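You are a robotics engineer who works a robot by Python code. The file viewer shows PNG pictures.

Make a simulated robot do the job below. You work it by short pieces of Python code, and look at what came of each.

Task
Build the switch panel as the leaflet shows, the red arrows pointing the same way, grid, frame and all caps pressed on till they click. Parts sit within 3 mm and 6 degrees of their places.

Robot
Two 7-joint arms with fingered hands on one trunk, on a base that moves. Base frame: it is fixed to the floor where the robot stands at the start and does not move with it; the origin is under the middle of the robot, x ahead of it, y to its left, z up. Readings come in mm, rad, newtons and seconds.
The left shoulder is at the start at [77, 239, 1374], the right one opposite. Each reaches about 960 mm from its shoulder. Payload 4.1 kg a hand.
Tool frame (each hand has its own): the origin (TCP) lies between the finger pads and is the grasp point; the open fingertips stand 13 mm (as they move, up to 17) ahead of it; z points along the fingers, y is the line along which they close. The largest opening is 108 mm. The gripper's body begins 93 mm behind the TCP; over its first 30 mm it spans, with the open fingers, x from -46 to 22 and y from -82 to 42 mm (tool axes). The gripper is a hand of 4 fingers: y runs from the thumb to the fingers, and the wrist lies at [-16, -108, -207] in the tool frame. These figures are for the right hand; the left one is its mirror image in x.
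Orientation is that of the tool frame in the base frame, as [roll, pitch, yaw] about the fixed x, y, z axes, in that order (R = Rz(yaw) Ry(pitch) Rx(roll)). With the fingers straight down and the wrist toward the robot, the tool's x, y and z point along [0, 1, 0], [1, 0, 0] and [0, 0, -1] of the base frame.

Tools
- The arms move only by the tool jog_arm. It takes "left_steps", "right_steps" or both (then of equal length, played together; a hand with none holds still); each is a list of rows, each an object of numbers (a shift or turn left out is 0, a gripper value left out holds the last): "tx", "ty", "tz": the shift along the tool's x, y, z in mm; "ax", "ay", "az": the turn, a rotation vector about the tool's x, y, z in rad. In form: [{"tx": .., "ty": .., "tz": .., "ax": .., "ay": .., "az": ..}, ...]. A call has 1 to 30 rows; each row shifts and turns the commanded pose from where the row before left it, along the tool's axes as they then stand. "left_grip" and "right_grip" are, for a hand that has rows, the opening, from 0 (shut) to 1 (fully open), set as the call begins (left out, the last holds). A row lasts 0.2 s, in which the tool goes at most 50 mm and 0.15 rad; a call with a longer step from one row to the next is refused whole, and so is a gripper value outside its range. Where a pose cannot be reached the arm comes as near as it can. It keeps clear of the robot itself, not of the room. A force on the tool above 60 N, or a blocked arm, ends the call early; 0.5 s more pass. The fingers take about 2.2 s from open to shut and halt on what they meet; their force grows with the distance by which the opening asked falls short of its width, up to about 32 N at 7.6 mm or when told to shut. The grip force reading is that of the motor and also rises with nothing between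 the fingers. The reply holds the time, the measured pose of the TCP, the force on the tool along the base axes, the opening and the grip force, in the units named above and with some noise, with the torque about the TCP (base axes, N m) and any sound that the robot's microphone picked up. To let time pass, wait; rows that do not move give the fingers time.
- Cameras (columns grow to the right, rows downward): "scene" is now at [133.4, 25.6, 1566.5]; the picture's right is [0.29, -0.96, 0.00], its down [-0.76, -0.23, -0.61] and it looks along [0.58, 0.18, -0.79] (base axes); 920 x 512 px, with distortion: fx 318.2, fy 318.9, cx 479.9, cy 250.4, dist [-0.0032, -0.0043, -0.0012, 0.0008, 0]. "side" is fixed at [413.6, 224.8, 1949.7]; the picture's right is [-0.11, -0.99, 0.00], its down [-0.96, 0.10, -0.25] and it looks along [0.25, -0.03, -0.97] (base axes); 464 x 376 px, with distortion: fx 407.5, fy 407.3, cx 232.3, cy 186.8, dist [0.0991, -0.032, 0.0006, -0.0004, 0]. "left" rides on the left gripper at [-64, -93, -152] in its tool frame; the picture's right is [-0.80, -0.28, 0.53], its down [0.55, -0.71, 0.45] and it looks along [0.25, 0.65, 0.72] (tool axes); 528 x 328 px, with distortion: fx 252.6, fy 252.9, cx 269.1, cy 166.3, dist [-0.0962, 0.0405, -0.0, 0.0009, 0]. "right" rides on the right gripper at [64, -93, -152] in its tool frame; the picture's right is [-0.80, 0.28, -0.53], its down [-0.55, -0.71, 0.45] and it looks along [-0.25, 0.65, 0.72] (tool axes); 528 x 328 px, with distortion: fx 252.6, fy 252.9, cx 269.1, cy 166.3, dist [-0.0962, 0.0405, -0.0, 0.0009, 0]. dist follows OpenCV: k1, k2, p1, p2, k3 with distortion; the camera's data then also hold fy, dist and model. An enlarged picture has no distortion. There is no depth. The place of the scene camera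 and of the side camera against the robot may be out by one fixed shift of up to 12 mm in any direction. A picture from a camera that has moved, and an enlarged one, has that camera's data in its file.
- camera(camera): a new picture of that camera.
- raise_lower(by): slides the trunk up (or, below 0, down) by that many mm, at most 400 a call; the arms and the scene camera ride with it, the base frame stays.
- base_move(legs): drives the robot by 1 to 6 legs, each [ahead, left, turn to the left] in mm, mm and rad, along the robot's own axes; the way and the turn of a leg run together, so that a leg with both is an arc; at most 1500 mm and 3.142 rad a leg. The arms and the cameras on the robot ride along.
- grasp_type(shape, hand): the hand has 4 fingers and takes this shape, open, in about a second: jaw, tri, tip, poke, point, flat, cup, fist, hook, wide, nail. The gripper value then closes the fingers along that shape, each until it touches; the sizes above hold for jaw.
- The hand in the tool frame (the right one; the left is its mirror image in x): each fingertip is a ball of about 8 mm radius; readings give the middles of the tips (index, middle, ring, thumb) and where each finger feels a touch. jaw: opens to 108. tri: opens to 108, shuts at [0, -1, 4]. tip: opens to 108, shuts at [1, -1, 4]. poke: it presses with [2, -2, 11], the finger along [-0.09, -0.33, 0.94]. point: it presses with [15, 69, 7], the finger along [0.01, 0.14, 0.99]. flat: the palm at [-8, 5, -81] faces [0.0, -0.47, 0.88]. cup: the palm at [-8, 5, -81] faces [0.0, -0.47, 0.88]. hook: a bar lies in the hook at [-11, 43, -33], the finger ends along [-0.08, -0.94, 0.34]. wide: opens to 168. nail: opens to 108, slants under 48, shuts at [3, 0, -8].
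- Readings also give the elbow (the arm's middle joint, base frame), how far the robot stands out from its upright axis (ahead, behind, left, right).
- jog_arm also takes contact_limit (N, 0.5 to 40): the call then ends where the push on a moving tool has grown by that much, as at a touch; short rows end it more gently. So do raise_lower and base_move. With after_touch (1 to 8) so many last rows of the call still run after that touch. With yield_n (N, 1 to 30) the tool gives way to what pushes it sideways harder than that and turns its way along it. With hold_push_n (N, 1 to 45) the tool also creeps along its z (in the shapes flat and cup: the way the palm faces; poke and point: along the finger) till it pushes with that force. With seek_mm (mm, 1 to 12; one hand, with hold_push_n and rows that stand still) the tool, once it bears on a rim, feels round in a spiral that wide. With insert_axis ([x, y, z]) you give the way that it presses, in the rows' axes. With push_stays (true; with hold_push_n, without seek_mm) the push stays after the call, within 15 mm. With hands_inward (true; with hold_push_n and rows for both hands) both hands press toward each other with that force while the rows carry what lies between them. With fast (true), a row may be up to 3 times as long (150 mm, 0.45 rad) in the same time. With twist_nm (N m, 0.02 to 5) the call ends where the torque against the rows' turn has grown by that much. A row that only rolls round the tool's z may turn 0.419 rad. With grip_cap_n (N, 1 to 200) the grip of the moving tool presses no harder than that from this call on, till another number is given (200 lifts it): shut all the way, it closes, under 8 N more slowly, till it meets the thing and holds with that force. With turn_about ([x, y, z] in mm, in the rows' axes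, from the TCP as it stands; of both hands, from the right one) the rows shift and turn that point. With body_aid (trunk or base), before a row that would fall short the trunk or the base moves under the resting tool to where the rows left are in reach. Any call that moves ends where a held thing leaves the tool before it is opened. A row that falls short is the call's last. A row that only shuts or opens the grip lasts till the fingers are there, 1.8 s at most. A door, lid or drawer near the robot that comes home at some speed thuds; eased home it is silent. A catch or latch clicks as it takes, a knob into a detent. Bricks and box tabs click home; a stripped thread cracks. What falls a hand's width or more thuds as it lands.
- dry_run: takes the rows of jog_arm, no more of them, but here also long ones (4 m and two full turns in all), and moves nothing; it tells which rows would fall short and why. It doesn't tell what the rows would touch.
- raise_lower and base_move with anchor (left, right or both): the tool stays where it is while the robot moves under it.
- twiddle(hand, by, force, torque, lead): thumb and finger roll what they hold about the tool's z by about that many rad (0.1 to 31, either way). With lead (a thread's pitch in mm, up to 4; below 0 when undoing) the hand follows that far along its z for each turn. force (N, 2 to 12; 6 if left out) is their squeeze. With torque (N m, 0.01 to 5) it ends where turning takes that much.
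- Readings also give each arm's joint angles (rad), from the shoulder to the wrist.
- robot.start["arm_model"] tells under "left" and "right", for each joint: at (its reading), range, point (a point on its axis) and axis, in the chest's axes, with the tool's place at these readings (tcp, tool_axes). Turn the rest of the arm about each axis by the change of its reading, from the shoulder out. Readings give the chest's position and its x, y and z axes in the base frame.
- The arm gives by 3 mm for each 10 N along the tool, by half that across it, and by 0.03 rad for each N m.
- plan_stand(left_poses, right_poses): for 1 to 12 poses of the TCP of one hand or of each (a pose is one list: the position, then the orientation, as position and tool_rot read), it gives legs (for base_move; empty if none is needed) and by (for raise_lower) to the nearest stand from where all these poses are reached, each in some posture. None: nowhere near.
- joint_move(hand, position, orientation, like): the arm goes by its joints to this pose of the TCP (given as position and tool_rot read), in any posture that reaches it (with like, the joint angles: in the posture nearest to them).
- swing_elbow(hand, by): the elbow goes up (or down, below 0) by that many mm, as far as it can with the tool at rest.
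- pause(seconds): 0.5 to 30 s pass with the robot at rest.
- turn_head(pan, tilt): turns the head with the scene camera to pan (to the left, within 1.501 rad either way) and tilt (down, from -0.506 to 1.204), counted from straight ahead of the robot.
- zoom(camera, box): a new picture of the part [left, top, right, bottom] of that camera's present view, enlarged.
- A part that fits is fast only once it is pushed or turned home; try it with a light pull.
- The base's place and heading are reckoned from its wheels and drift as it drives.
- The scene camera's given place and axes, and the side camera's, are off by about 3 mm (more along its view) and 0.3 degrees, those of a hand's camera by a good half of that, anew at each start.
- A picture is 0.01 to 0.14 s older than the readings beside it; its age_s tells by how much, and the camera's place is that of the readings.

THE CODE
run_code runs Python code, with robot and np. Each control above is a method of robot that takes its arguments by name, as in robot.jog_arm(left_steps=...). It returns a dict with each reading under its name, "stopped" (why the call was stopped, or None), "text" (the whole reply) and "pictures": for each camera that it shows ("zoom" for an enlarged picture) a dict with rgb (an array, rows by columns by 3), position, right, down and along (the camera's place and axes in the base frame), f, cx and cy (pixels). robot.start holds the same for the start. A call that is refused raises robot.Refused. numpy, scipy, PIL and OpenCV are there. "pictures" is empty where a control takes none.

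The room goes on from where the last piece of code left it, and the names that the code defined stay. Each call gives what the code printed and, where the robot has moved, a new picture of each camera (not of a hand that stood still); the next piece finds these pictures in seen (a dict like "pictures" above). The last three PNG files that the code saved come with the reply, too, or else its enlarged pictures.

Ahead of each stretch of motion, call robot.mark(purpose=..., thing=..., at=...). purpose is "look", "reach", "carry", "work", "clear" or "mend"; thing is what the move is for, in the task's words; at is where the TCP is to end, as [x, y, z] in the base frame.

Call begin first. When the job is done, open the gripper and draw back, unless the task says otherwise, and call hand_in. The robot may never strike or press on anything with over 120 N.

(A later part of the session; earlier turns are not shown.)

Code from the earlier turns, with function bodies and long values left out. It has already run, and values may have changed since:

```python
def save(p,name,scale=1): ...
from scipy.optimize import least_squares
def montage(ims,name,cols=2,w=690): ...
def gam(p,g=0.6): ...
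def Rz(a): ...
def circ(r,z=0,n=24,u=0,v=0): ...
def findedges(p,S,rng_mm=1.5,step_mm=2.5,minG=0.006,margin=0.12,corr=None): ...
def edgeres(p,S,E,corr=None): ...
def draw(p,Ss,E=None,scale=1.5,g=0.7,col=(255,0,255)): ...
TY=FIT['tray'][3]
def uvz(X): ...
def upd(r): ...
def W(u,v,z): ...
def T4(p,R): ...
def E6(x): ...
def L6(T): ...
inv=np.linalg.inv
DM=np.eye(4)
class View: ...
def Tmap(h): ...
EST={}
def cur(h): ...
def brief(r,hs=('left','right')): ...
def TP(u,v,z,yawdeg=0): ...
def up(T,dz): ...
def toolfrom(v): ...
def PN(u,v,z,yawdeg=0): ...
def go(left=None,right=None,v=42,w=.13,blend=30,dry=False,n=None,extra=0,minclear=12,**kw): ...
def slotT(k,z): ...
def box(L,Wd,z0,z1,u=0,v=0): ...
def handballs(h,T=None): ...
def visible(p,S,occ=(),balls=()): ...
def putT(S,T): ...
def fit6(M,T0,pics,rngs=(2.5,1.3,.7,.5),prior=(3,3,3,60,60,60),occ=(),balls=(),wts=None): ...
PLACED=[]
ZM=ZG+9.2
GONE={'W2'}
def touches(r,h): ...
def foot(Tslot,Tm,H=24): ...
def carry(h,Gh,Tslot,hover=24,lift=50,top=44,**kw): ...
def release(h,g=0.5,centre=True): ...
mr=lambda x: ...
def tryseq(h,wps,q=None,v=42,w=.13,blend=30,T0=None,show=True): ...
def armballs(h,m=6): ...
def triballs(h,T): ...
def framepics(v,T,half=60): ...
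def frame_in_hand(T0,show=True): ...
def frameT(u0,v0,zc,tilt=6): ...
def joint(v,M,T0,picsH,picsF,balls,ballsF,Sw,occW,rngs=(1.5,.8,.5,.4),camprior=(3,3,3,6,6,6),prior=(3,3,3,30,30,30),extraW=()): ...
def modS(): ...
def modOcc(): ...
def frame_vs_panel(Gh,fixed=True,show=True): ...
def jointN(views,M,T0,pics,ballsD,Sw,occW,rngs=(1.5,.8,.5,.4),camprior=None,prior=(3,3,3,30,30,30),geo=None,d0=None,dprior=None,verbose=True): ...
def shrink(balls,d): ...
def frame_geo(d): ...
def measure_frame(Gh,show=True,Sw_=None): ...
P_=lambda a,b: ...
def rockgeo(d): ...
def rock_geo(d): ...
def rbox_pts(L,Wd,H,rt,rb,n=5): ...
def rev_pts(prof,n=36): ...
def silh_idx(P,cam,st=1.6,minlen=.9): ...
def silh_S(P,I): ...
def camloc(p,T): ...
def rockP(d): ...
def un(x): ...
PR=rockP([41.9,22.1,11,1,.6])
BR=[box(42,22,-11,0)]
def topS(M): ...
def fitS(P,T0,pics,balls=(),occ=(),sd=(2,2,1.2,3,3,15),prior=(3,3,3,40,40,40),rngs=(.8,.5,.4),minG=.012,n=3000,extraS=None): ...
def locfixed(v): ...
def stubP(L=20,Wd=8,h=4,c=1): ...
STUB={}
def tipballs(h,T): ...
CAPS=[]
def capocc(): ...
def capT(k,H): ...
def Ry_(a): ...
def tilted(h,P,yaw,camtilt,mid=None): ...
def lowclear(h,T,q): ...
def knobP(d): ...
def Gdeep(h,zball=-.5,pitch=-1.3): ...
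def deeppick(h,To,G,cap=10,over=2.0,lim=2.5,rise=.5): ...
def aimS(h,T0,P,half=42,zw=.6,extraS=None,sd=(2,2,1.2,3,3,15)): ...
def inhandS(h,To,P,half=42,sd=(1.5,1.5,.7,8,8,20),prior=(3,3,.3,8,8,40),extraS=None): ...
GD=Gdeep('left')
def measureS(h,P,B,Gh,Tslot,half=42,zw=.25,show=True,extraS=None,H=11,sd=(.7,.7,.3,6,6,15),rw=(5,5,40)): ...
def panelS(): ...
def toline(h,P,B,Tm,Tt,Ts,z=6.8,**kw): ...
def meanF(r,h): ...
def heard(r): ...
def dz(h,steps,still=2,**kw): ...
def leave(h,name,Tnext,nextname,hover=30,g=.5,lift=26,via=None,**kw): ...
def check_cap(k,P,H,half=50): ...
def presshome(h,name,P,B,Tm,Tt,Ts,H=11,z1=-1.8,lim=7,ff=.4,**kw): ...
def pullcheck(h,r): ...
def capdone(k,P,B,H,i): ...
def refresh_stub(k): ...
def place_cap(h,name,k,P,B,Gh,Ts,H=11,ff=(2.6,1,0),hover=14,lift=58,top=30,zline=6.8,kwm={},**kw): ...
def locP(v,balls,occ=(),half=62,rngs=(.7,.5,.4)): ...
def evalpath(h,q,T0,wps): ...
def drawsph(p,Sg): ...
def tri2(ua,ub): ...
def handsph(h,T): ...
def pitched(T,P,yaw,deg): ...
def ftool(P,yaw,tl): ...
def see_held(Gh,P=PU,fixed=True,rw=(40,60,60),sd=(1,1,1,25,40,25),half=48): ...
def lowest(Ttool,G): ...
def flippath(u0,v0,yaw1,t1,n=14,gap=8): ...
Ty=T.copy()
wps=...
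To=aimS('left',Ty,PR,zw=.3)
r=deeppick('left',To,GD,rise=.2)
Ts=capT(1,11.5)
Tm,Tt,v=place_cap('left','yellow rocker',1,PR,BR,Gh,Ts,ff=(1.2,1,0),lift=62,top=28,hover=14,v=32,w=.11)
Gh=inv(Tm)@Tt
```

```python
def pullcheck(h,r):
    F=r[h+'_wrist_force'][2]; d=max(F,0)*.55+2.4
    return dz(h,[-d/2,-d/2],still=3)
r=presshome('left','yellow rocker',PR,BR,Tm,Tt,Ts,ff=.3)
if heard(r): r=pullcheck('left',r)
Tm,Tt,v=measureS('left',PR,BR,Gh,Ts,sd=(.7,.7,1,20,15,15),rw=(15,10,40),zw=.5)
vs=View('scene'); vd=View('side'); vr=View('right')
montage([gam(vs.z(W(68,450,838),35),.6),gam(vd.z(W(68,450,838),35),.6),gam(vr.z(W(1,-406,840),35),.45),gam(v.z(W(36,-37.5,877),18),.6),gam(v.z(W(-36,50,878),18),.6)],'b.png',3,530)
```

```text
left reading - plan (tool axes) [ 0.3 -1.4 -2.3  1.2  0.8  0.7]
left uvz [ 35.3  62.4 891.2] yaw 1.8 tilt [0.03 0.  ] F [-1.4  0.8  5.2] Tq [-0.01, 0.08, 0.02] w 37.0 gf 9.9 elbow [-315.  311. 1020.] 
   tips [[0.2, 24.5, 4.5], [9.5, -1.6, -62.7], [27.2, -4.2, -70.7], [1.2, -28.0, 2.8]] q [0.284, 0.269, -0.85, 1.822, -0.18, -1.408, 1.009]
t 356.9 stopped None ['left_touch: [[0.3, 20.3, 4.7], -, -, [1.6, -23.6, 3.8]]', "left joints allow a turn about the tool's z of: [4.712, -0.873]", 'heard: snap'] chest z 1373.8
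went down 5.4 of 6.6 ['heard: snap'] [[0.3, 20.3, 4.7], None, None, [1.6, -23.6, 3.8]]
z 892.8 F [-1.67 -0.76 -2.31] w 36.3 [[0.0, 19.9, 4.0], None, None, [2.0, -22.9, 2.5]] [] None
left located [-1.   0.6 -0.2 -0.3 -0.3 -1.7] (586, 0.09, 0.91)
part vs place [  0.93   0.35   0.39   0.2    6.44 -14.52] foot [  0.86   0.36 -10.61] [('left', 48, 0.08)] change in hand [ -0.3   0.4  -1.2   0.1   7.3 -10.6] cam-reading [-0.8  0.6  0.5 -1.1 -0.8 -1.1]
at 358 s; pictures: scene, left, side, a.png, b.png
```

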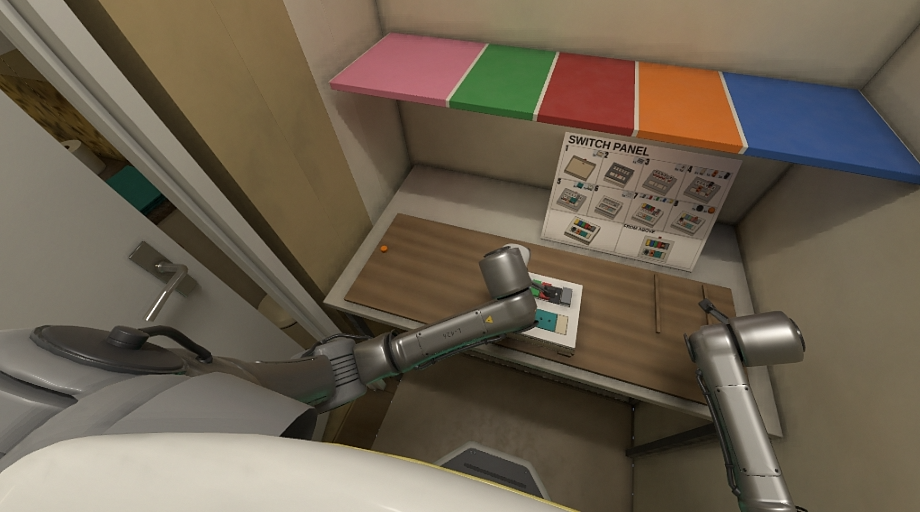

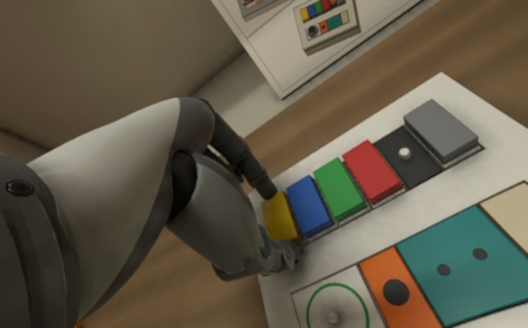

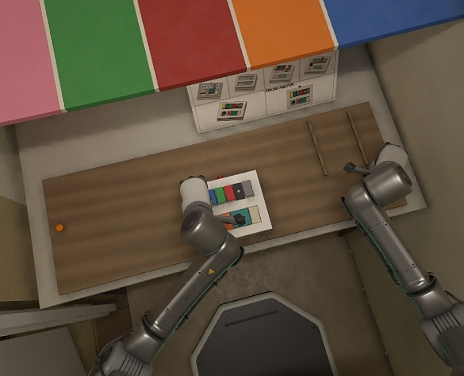

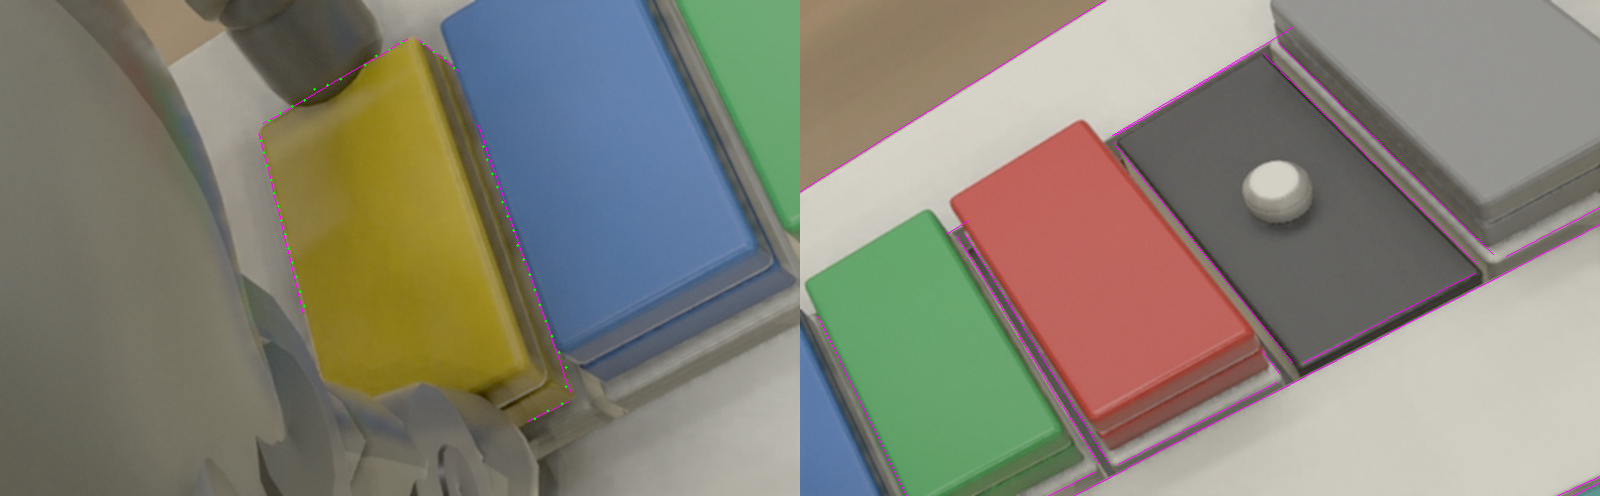

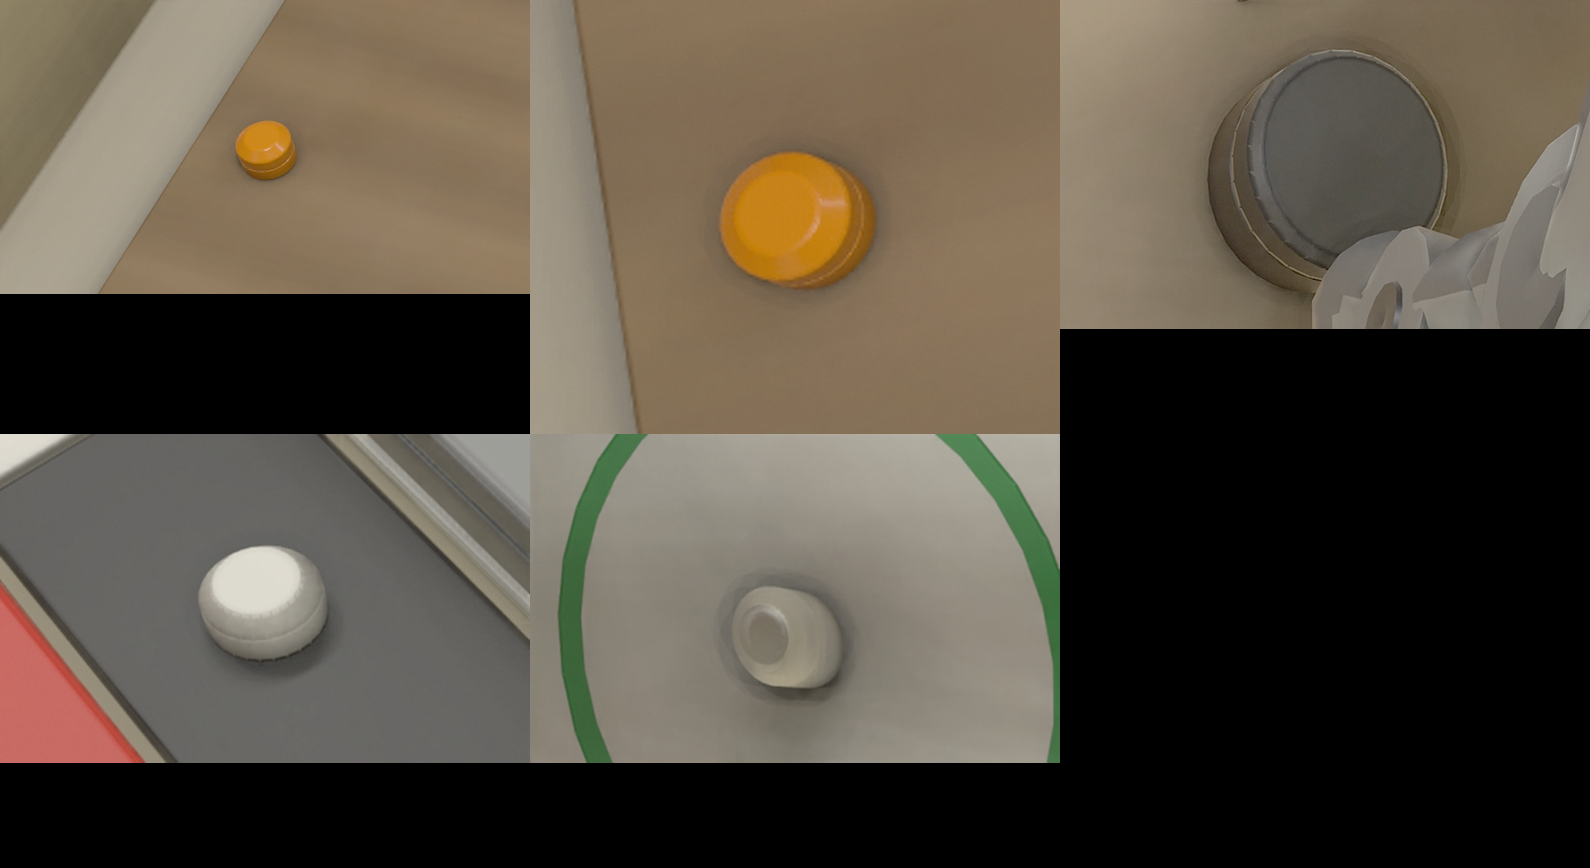

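```python
def fitrev(geo,d0,dpr,T0,zbase,pics,balls={},rngs=(1.5,1,.6,.4),minG=.012,extra=None,offs=.6):
    """profile of a round part standing on zbase, origin on its top"""
    nd=len(d0); x=np.zeros(nd+2+2*len(pics))
    def un(x):
        d=d0+x[:nd]; T=T0.copy(); T[:2,3]+=x[nd:nd+2]; T[2,3]=zbase+d[1]; o=x[nd+2:].reshape(-1,2)
        return d,T,[T4([a,b,0],np.eye(3))@T for a,b in o]
    for rg in rngs:
        d,T,To=un(x); P=geo(d); Is=[]
        for p,T_ in zip(pics,To):
            I=silh_idx(P,camloc(p,T_),minlen=.5); Is.append(I[visible(p,putT(silh_S(P,I),T_),[],balls.get(p['cam'],[]))])
        def segs(d,I,p,T_):
            S=silh_S(geo(d),I); return putT(S if extra is None else np.concatenate([S,extra(d)]),T_)
        Es=[findedges(p,segs(d,I,p,T_),rg,9,minG=minG) for p,T_,I in zip(pics,To,Is)]
        def f(x,parts=False):
            d,T,To=un(x); r_=[edgeres(p,segs(d,I,p,T_),E) for p,T_,I,E in zip(pics,To,Is,Es)]
            return r_ if parts else np.concatenate(r_+[x[:nd]/np.array(dpr)*.1,x[nd+2:]/offs*.15])
        x=least_squares(f,x,loss='soft_l1',f_scale=max(.1,rg/5)).x
    d,T,To=un(x); print(d.round(2),uvz(T[:3,3]),[(p['cam'],len(r_),round(float(np.median(np.abs(r_))),2)) for p,r_ in zip(pics,f(x,True))],x[nd+2:].round(1))
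    return d,T,[draw(p,segs(d,I,p,T_),E,scale=1.5,g=.55) for p,T_,I,E in zip(pics,To,Is,Es)]
topring=lambda d: np.array(circ(d[0]-d[2],0,20),float)
X=W(68,450,838); pics=[vs.z(X,28),vd.z(X,28)]
T0=PN(68,450,844,0); T0,st,_=fitS(knobP((9,13,3,3)),T0,pics,sd=(2,2,.01,.1,.1,.1),prior=(9,9,.01,.1,.1,.1))
dO,TOK,im1=fitrev(knobP,np.array([9,13,3,3.]),(1,2,1,1),T0,831,pics,extra=topring)
X=W(1,-406,840); Ttr=toolfrom(vr); pics=[vr.z(X,35)]
T0,st,_=fitS(knobP((15,15,1.8,1.8)),PN(1,-406,846,0),pics,balls=tipballs('right',Ttr),sd=(2,2,.01,.1,.1,.1),prior=(9,9,.01,.1,.1,.1),minG=.006)
dK,TBK,im2=fitrev(knobP,np.array([15,15,1.8,1.8]),(.1,2,1,1),T0,831,pics,balls={'right':tipballs('right',Ttr)},extra=topring,minG=.006)
montage(im1+im2,'a.png',3,530)
```

```text
[ 9.4  13.29  3.3   3.43] [ 67.89 450.17 844.29] [('scene', 57, 0.07), ('side', 52, 0.03)] [ 0.2 -0.1 -0.2  0.1]
[15.12 14.91  1.43  2.07] [   0.   -406.99  845.91] [('right', 77, 0.05)] [-0.  0.]
at 358 s; pictures: a.png
```

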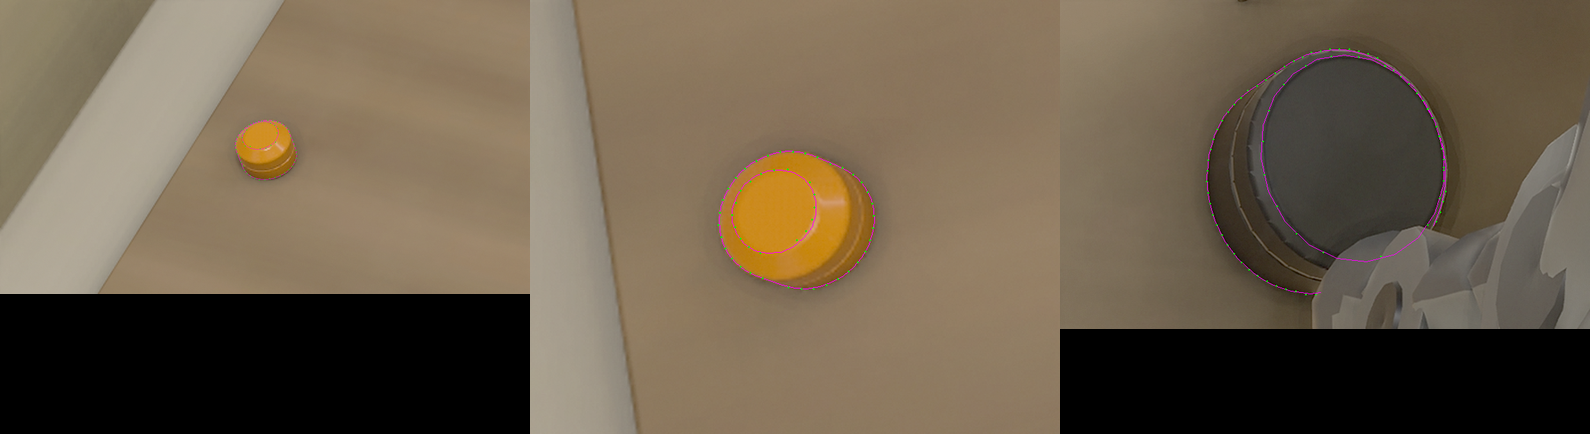

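```python
CAPS.append((capT(1,11.5),PR,BR))
robot.mark(purpose='clear',thing='yellow rocker',at=list((DM@up(cur('left'),28))[:3,3]))
r=release('left',.5); r=go(left=[up(cur('left'),28)],v=16)
for y in (30,45,60): print(y,end=' '); tryseq('left',[TP(67.9,450.2,905,y),TP(67.9,450.2,868,y),TP(67.9,450.2,840,y)])
robot.mark(purpose='reach',thing='orange knob',at=list((DM@TP(67.9,450.2,842,50))[:3,3]))
r=upd(robot.grasp_type(shape='nail',hand='left')); brief(r,['left'])
r=go(left=[TP(67.9,450.2,900,50),TP(67.9,450.2,870,50)],blend=24,left_grip=.28,grip_cap_n=200,extra=1,minclear=30)
T,im=check_cap(1,PR,11.5); CAPS[-1]=(T,PR,BR); STUB.pop(1); PLACED[0]=(T4(np.append(T[:2,3],ZM),PLACED[0][0][:3,:3]),PLACED[0][1])
vl=View('left'); vs=View('scene'); vd=View('side'); X=W(68,450,855)
montage(im+[gam(vl.z(X,60),.55),gam(vs.z(X,70),.6)],'a.png',2,750)
```

```text
left uvz [ 35.2  64.4 894.7] yaw 1.7 tilt [0.04 0.  ] F [ 0.3 -0.8 -0.1] Tq [-0.01, 0.04, -0.01] w 54.7 gf 0.1 elbow [-316.  312. 1018.] 
   tips [[-0.3, 35.9, 4.2], [8.4, -4.2, -51.3], [26.7, -7.5, -60.7], [3.1, -34.9, 3.1]] q [0.283, 0.271, -0.848, 1.838, -0.182, -1.421, 1.004]
t 360.4 stopped None ["left joints allow a turn about the tool's z of: [4.712, -0.873]"] chest z 1374.5
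left reading - plan (tool axes) [-1.6 -1.4 -1.2 -0.  -0.  -0. ]
left uvz [ 33.9  62.7 923.9] yaw 1.7 tilt [0.04 0.  ] F [ 0.1  0.4 -0.4] Tq [-0.01, 0.04, -0.01] w 54.7 gf 0.0 elbow [-307.  311. 1023.] 
   tips [[-0.3, 35.9, 4.2], [8.4, -4.2, -51.3], [26.7, -7.5, -60.7], [3.1, -34.9, 3.1]] q [0.3, 0.265, -0.829, 1.904, -0.162, -1.499, 0.974]
t 361.7 stopped None ["left joints allow a turn about the tool's z of: [4.712, -0.873]"] chest z 1374.5
30 13 rows err 0.0 jm 0.52 {'leftwall': 35} [ 0.13  0.63 -0.36  1.58  0.1  -1.09  1.01] elbow [-370.  448. 1066.]
45 13 rows err 0.0 jm 0.51 {'leftwall': 36} [ 0.16  0.53 -0.32  1.54 -0.04 -1.26  1.2 ] elbow [-356.  417. 1050.]
60 13 rows err 0.0 jm 0.43 {'leftwall': 38} [ 0.2   0.44 -0.26  1.48 -0.15 -1.41  1.36] elbow [-337.  384. 1039.]
left uvz [ 34.   62.9 923.8] yaw 1.7 tilt [0.04 0.  ] F [ 0.7  0.3 -1.2] Tq [-0.01, -0.03, 0.02] w 102.8 gf 0.0 elbow [-307.  311. 1023.] 
   tips [[0.8, 59.4, 4.3], [8.4, -4.2, -51.3], [26.7, -7.5, -60.7], [6.7, -60.4, 1.4]] q [0.3, 0.265, -0.829, 1.904, -0.161, -1.499, 0.974]
t 362.6 stopped None [] chest z 1374.5
12 rows; clear {'-err': 0, 'leftwall': 37} {'left': ([0.17, 0.52, -0.28, 1.6, -0.05, -1.39, 1.23], [-349.0, 413.0, 1050.0])} 
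left reading - plan (tool axes) [-0.1 -1.2 -2.7  3.6  0.2 -2.7]
left uvz [ 67.2 449.2 872.7] yaw 50.2 tilt [-0. -0.] F [-0.  -0.2 -0.5] Tq [0.0, 0.02, 0.01] w 30.4 gf 0.0 elbow [-353.  416. 1047.] 
   tips [[-0.6, 21.9, -8.5], [8.4, -4.2, -51.3], [26.6, -7.7, -59.2], [0.1, -22.9, -9.0]] q [0.166, 0.527, -0.286, 1.635, -0.052, -1.407, 1.237]
t 366.1 stopped None ["left joints allow a turn about the tool's z of: [4.189, -2.443]"] chest z 1374.7
scene [-0.1  1.1 -0.7  0.9 -0.2 -0.6] (557, 0.05, 0.96)
side [ 0.1  0.1 -1.1  0.4 -0.3 -1.6] (515, 0.05, 0.98)
1 cap vs place [  0.43  -0.27   0.4  -12.18 -10.13  -2.84] [('scene', 70, 0.13), ('side', 76, 0.05)]
at 366 s; pictures: scene, left, side, a.png
```

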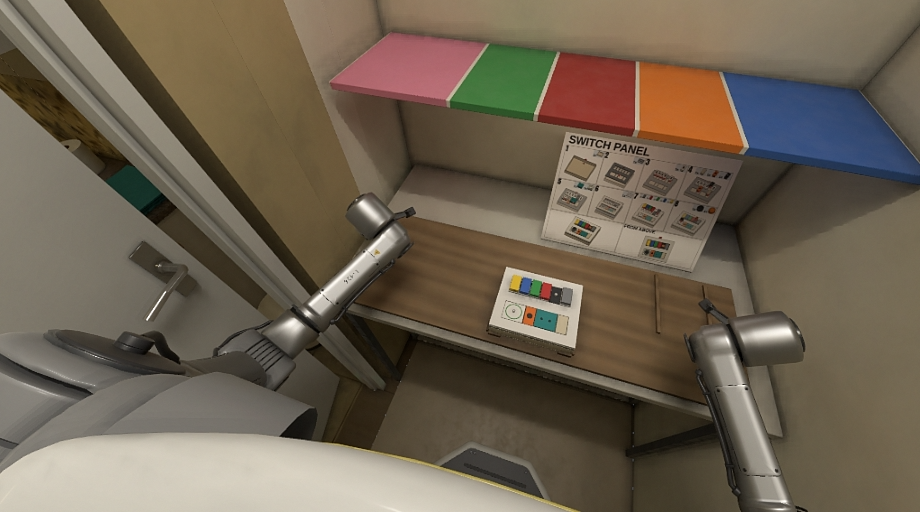

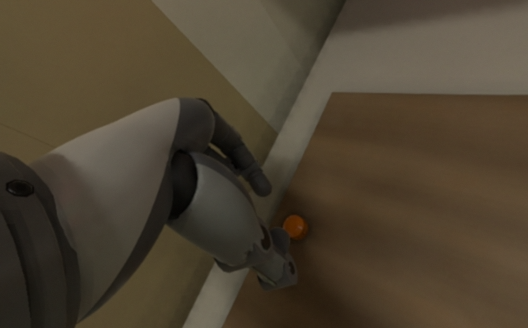

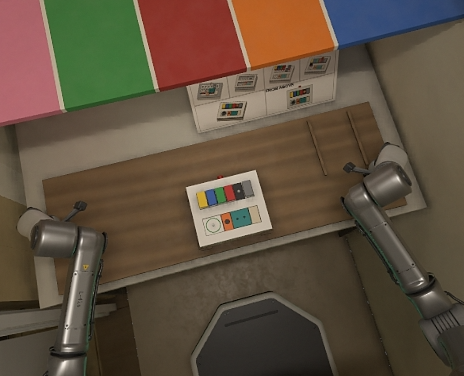

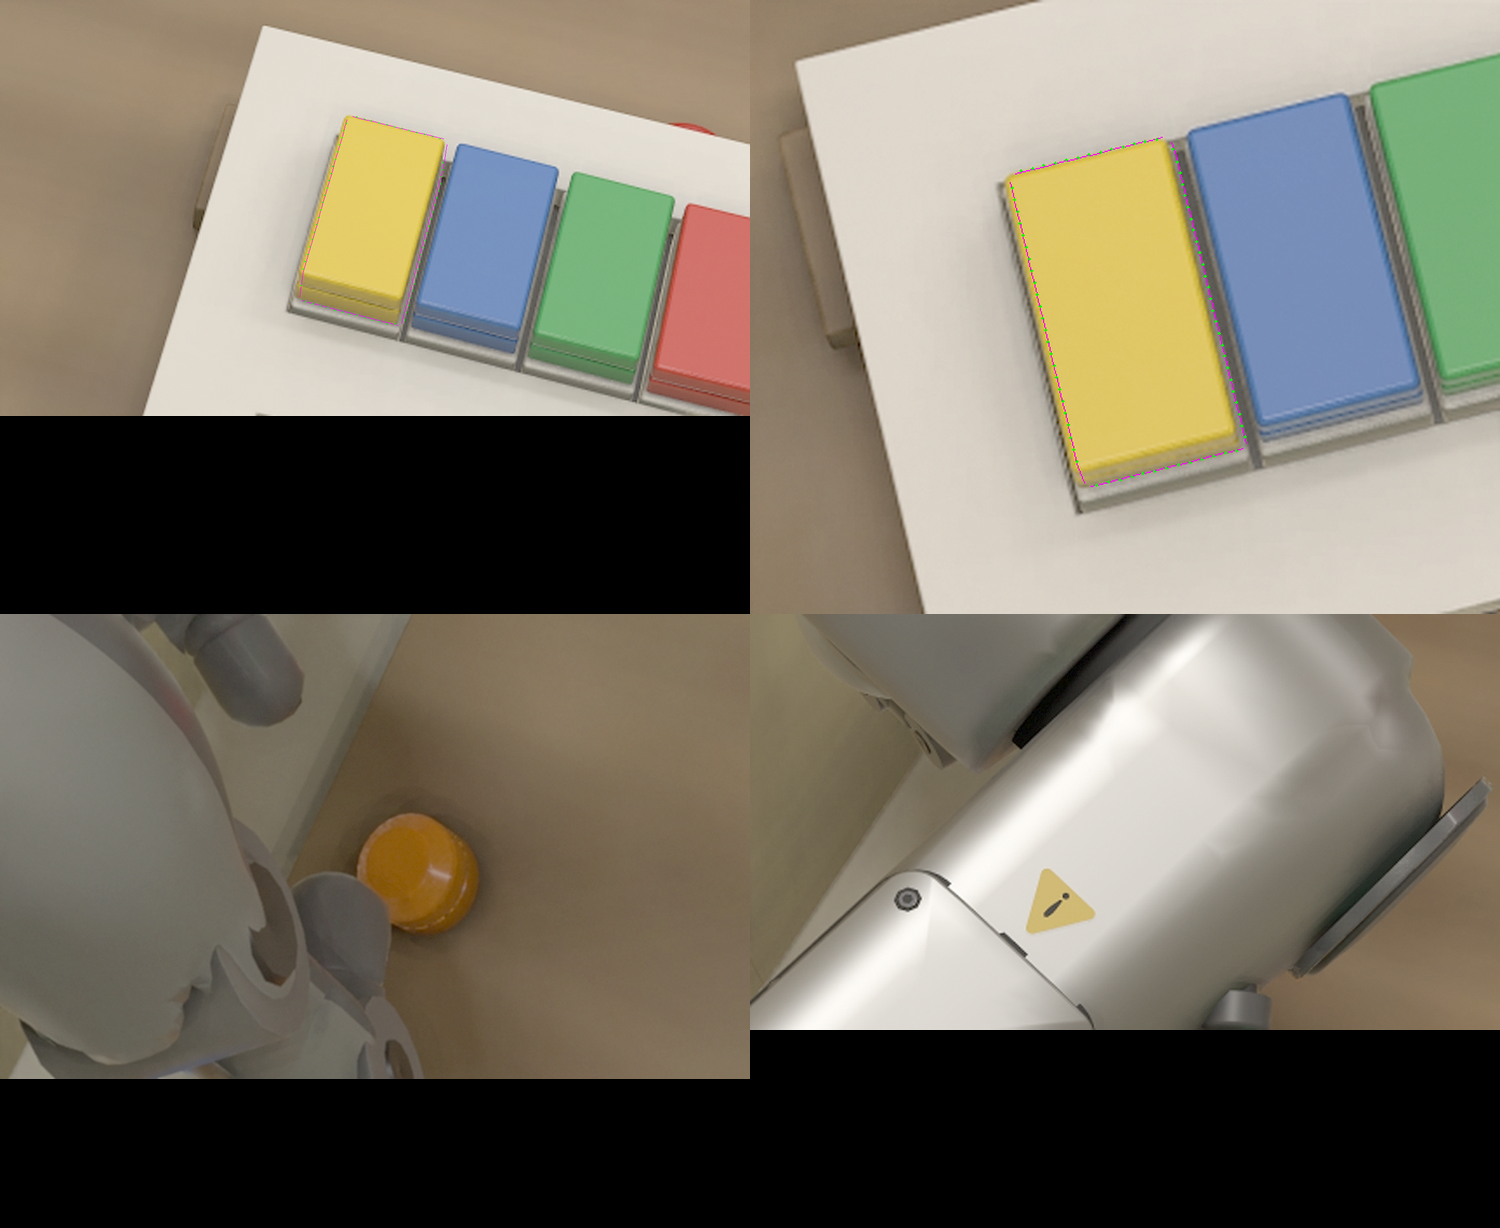

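```python
b=locfixed(vs); locfixed(vd)
T0=PLACED[5][0]; PEGP=rev_pts([(4,0),(4,3),(2.8,5.3)],24)
T,st,im=fitS(PEGP,T0,[vs.z(T0[:3,3],40),vd.z(T0[:3,3],40)],sd=(.6,.6,.01,.1,.1,.1),prior=(2,2,.01,.1,.1,.1),minG=.03); print('peg',L6(inv(slotT(5,ZM))@T).round(2),st); STUB[5]=T; PLACED[5]=(T,PLACED[5][1])
T0=PLACED[9][0]; ring=dict(S=np.array(circ(17.6,0.2,32)+circ(19.5,0.2,32),float),B=[])
T,st,im2=fit6(ring,T0,[vs.z(T0[:3,3],45),vd.z(T0[:3,3],45)],rngs=(.7,.5,.4),prior=(2,2,.02,.2,.2,.2)); print('dimmer',L6(inv(slotT('dimmer',ZM))@T).round(2),st); STUB['dimmer']=T; PLACED[9]=(T,PLACED[9][1])
montage(im+im2,'a.png',2,700)
PK=knobP((15.05,15,1.5,2.0)); BK=[box(26,26,-15,0)]; RK=np.array(circ(13.6,0,24),float)
Tk=PN(1.1,-406,846,-45); GK=Gdeep('right',zball=-3.2)
To=aimS('right',Tk,PK,half=36,zw=.3,sd=(2,2,.7,1,1,.1))
e=L6(inv(Tk)@To); To=Tk@E6([e[0],e[1],e[2],0,0,0]); print(uvz((To@GK)[:3,3]))
```

```text
scene [-0.   1.  -0.8  0.8 -0.4 -0.5] (557, 0.05, 0.95)
side [ 0.3  0.2 -1.1  0.4 -0.6 -1.6] (515, 0.05, 0.98)
peg [ 0.15  0.04  0.   -0.02  0.06  7.69] [('scene', 14, 0.2), ('side', 22, 0.13)]
dimmer [-0.37  0.61  0.01  0.03  0.02  3.18] [('scene', 64, 0.13), ('side', 64, 0.1)]
seen - map [ 0.74 -0.91  0.05 -0.39  0.03 14.05] [('right', 59, 0.04)] cam-reading [ 0.2  0.4 -1.2 -1.1 -0.2 -0.8]
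[   2.72 -408.17  846.6 ]
at 366 s; pictures: a.png, c.png
```

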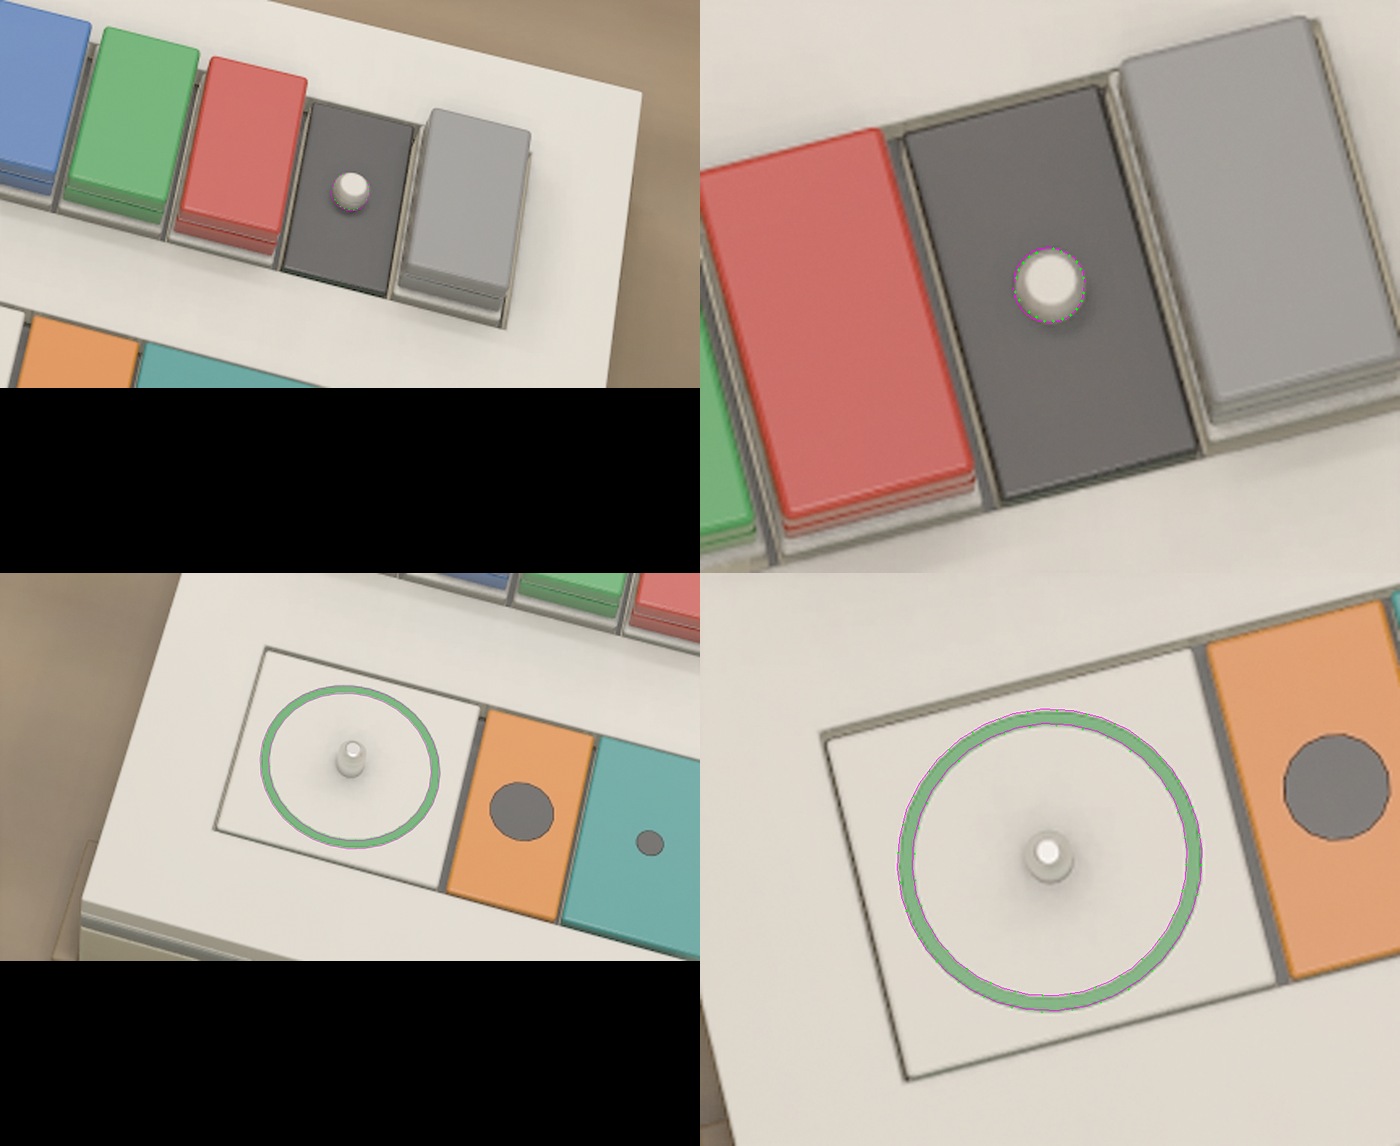

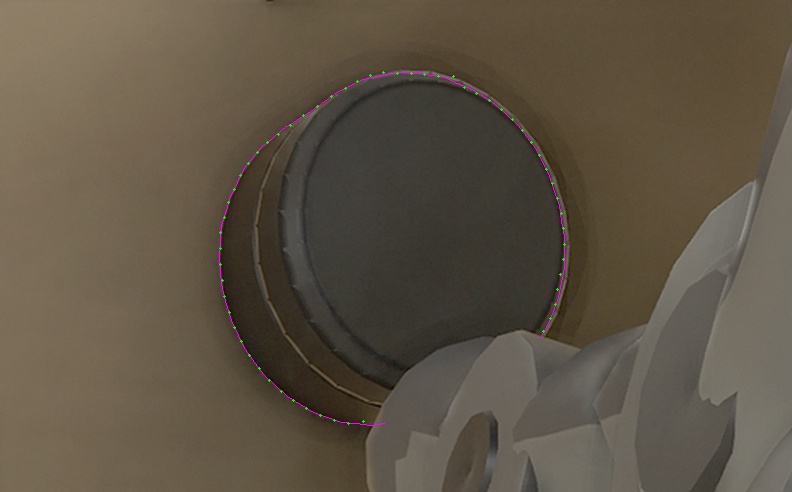

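```python
GK=Gdeep('right',zball=-4.2)
robot.mark(purpose='reach',thing='black knob',at=list((DM@To@GK)[:3,3]))
r=deeppick('right',To,GK,cap=11,rise=.9); print(touches(r,'right'))
def fitK(h,P,T0,v,Tt,half=36,sd=(1.5,1.5,.5,4,4,.01),prior=(3,3,.3,4,4,.01),extraS=None,minG=.008,occ=()):
    return fitS(P,T0,[v.z(T0[:3,3]-[0,0,6],half)],balls=tipballs(h,Tt),occ=occ,sd=sd,prior=prior,extraS=extraS,minG=minG)
v=View('right'); Tt=toolfrom(v); T,st,im=fitK('right',PK,To,v,Tt,extraS=RK); print(L6(inv(To)@T).round(2),st,'part in tool',(inv(Tt)@T)[:3,3]); save(im[0],'b.png'); Gh=inv(T)@Tt; EST['right']=Tt
```

```text
right uvz [   0.3 -410.4  846.6] yaw -47.8 tilt [ 0.01 -0.01] F [-0.9 -0.9  0.1] Tq [0.01, 0.0, 0.0] w 45.4 gf 0.1 elbow [-420. -374. 1014.] 
   tips [[0.2, 31.4, 3.6], [-9.2, -4.0, -51.4], [-26.5, -7.8, -59.9], [-3.5, -32.5, 2.3]] q [-0.01, 0.374, -0.257, 1.775, -0.251, -1.382, 1.173]
t 368.5 stopped stopped in row 7 (right hand): the force on the tool changed by as much as was asked; the commanded pose now lies on the row's line, as far along as the tool got ["right joints allow a turn about the tool's z of: [2.793, -4.887]", "stopped in row 7 (right hand): the force on the tool changed by as much as was asked; the commanded pose now lies on the row's line, as far along as the tool got"] chest z 1374.7
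touched 846.6 None
right uvz [   0.3 -410.4  846.6] yaw -47.8 tilt [ 0.01 -0.01] F [-0.3 -0.3 -0.3] Tq [0.03, 0.01, -0.01] w 27.2 gf 10.6 elbow [-420. -374. 1014.] 
   tips [[0.8, 20.9, 3.5], [-8.3, -4.8, -58.2], [-27.2, -7.5, -66.2], [-0.4, -19.6, 2.5]] q [-0.01, 0.374, -0.257, 1.775, -0.251, -1.382, 1.173]
t 370.4 stopped None ['right_touch: [[1.2, 16.5, 3.4], -, -, [-0.1, -13.2, 3.1]]', "right joints allow a turn about the tool's z of: [2.793, -4.887]"] chest z 1374.7
[[1.2, 16.5, 3.4], None, None, [-0.1, -13.2, 3.1]]
[3.45 0.65 0.11 0.93 0.24 0.  ] [('right', 64, 0.04)] part in tool [ 1.86  2.73 -0.52]
at 370 s; pictures: scene, right, side, b.png
```

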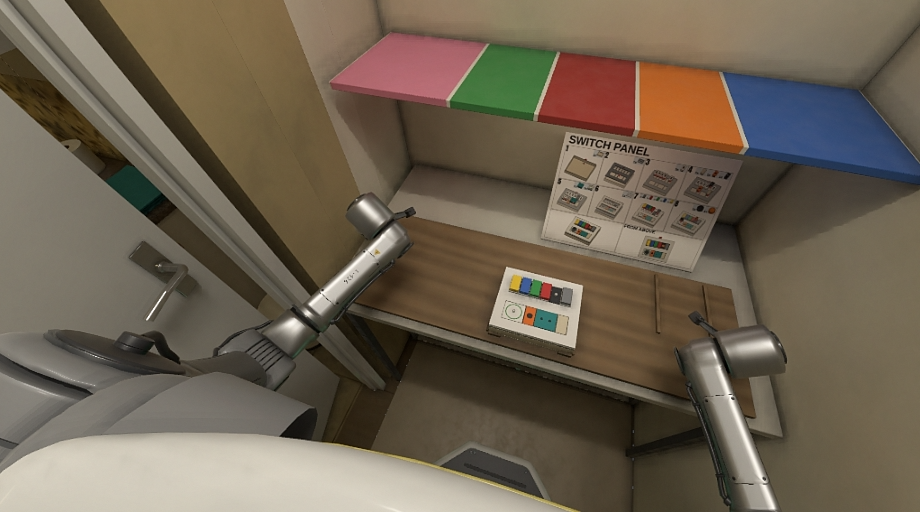

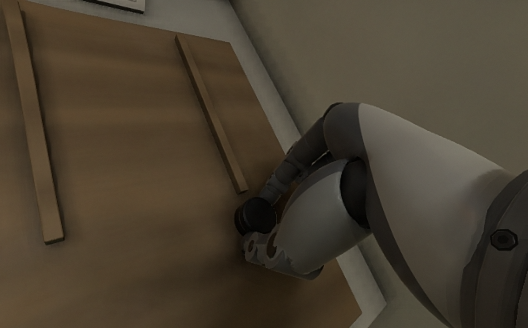

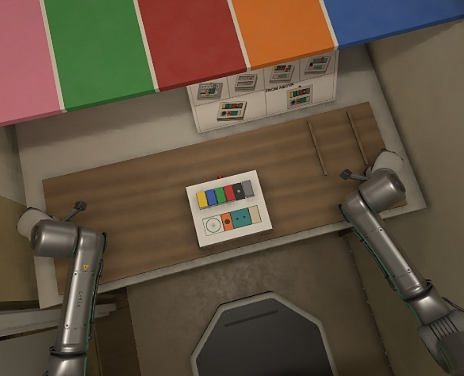

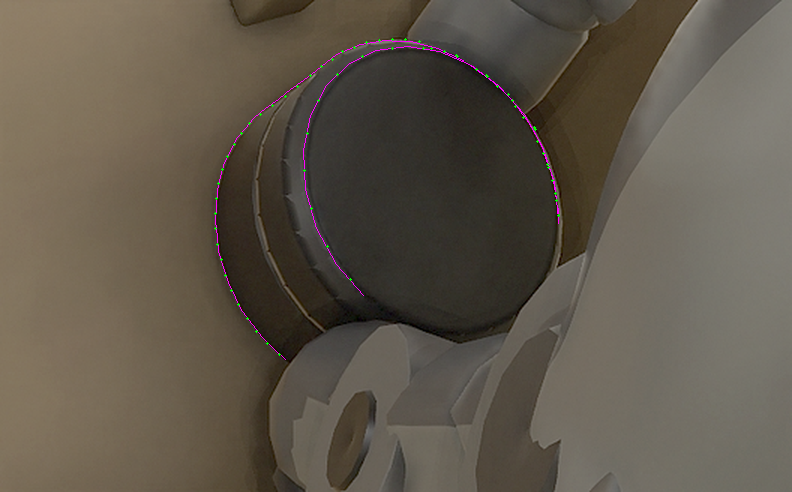

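```python
def measureK(h,P,B,Gh,Ts,H,extraS=None,half=36,zw=.25,rw=(5,5),sd=(.7,.7,.3,6,6,.01),minG=.008):
    v=View(h); Tt=toolfrom(v); T0=Tt@inv(Gh); pics,S=locP(v,handballs(h,Tt),[(T0,[(a-3,b+3) for a,b in B])]); Tt=toolfrom(v); T0=Tt@inv(Gh)
    T,st,im=fitK(h,P,T0,v,Tt,half,sd,(2,2,zw)+tuple(rw)+(.01,),extraS,minG,capocc())
    print('part vs place',L6(inv(Ts)@T).round(2),'foot',foot(Ts,T,H).round(2),st,'change in hand',L6(inv(T0)@T).round(1),'cam-reading',L6(inv(Tmap(h))@Tt).round(1))
    montage([im[0],draw(pics[0],S,scale=1.5,g=.6)],'a.png',2,800); return T,Tt,v
Ts=capT('dimmer',15.5)
robot.mark(purpose='carry',thing='black knob',at=list((DM@Ts@Gh)[:3,3]))
r=carry('right',Gh,T4(Rz(TY)@[1.5,0,0],np.eye(3))@Ts,hover=16,lift=62,top=30,v=38,w=.1); print(touches(r,'right'))
assert not r['stopped']
Tm,Tt,v=measureK('right',PK,BK,Gh,Ts,15,RK)
```

```text
16 rows; clear {'-err': 0, 'rightwall': 75} {'right': ([0.19, -0.03, -0.95, 1.76, -0.44, -1.54, 1.0], [-359.0, -202.0, 1003.0])} 
right reading - plan (tool axes) [-0.1 -1.5 -0.9 -2.3 -4.7 -1.1]
right uvz [-39.2  48.9 906.3] yaw -2.6 tilt [ 0.02 -0.01] F [-0.1  0.4  0.6] Tq [0.0, 0.01, 0.0] w 26.0 gf 10.7 elbow [-335. -226. 1008.] 
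   tips [[0.8, 20.9, 3.5], [-8.7, -2.9, -62.6], [-26.9, -5.2, -70.5], [-0.4, -19.6, 2.5]] q [0.255, 0.044, -1.033, 1.798, -0.377, -1.599, 1.107]
t 375.1 stopped None ['right_touch: [[1.9, 16.5, 3.6], -, -, [-0.5, -13.1, 3.5]]', "right joints allow a turn about the tool's z of: [0.349, -5.061]"] chest z 1374.5
[[1.9, 16.5, 3.6], None, None, [-0.5, -13.1, 3.5]]
right located [ 1.4  1.5 -0.5  0.7 -3.7  0.9] (314, 0.06, 0.93)
part vs place [-0.41  0.13 15.99  4.12 -0.25  0.39] foot [-0.4   0.19  0.99] [('right', 61, 0.06)] change in hand [-0.1  0.2  0.   4.5  2.9 -0. ] cam-reading [-0.  -0.3  0.9 -0.9  4.5  0.7]
at 375 s; pictures: scene, right, side, a.png
```

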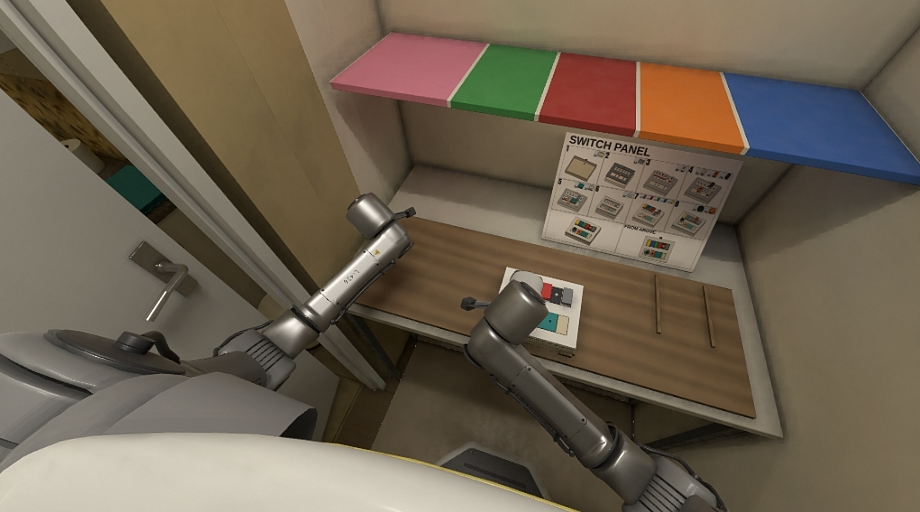

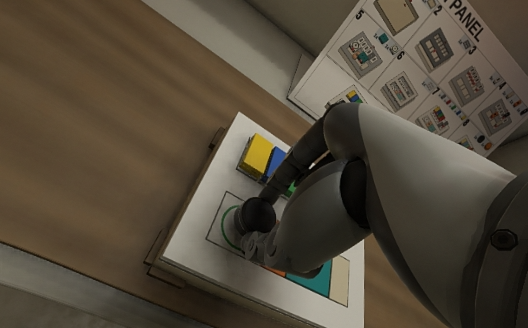

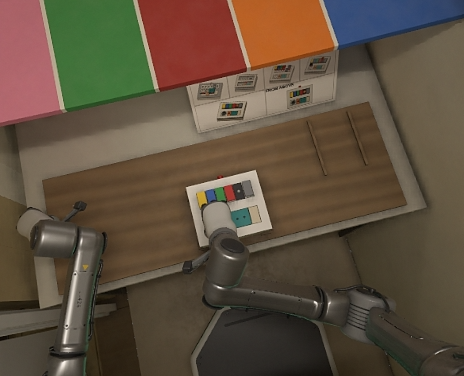

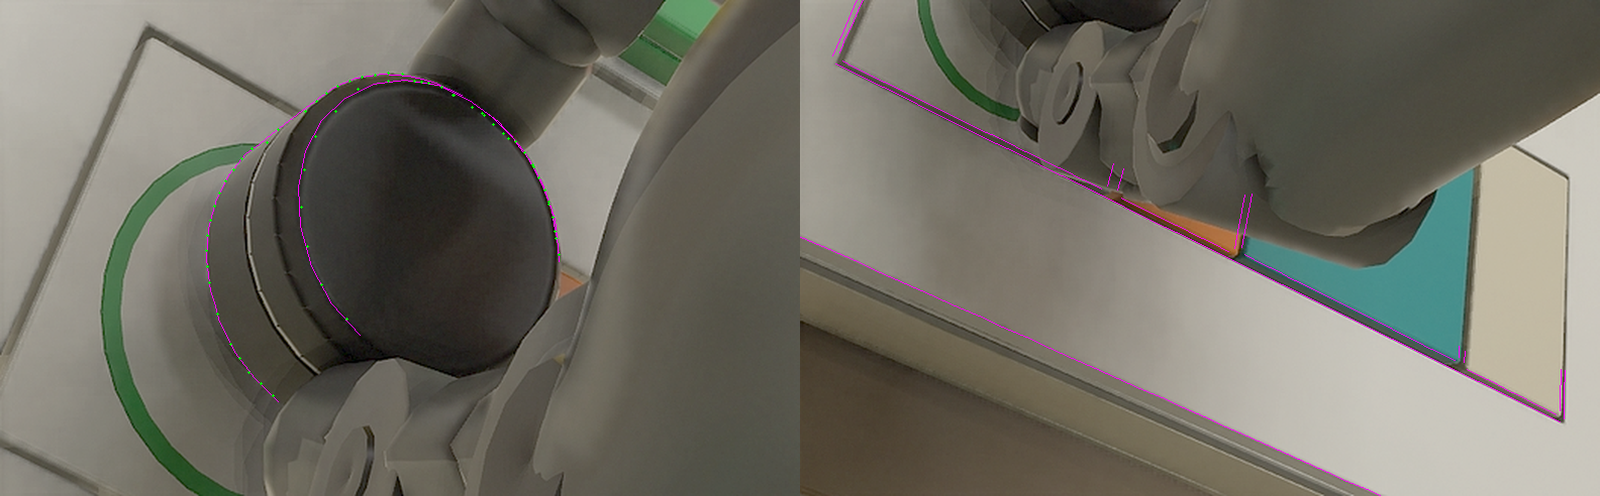

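```python
print(uvz(Tm[:3,3]), uvz(Tt[:3,3]), uvz(Ts[:3,3]))
```

```text
[-36.81  50.84 906.  ] [-39.48  48.92 905.4 ] [-36.41  50.72 890.01]
at 375 s; pictures: none, as the robot has not moved
```

```python
Gh=inv(Tm)@Tt; EST['right']=Tt.copy()
robot.mark(purpose='carry',thing='black knob',at=list((DM@up(Ts@Gh,10))[:3,3]))
r=go(right=[up(Ts@Gh,10)],v=4,w=.02,extra=1)
Tm,Tt,v=measureK('right',PK,BK,Gh,Ts,15,RK)
```

```text
right reading - plan (tool axes) [ 0.1  0.7 -1.2 -0.2  1.5  2. ]
right uvz [-38.4  48.9 900.6] yaw -2.8 tilt [ 0.02 -0.  ] F [0.1 0.5 0.1] Tq [-0.01, 0.02, 0.02] w 26.0 gf 11.1 elbow [-338. -226. 1008.] 
   tips [[0.8, 20.9, 3.5], [-8.7, -2.9, -62.6], [-26.9, -5.2, -70.5], [-0.4, -19.6, 2.5]] q [0.253, 0.045, -1.033, 1.785, -0.377, -1.583, 1.112]
t 376.1 stopped None ['right_touch: [[1.0, 16.4, 4.5], -, -, [0.4, -13.0, 3.8]]', "right joints allow a turn about the tool's z of: [0.349, -5.061]"] chest z 1374.5
right located [ 1.   2.1  0.8  3.6 -6.4  2. ] (299, 0.07, 0.92)
part vs place [ 0.64 -0.61 10.55  9.24  2.27  0.66] foot [ 0.6  -0.47 -4.45] [('right', 63, 0.06)] change in hand [-0. -0.  0.  4.  1. -0.] cam-reading [-0.7  0.   0.7  1.7  3.6 -2.6]
at 376 s; pictures: scene, right, side, a.png
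```

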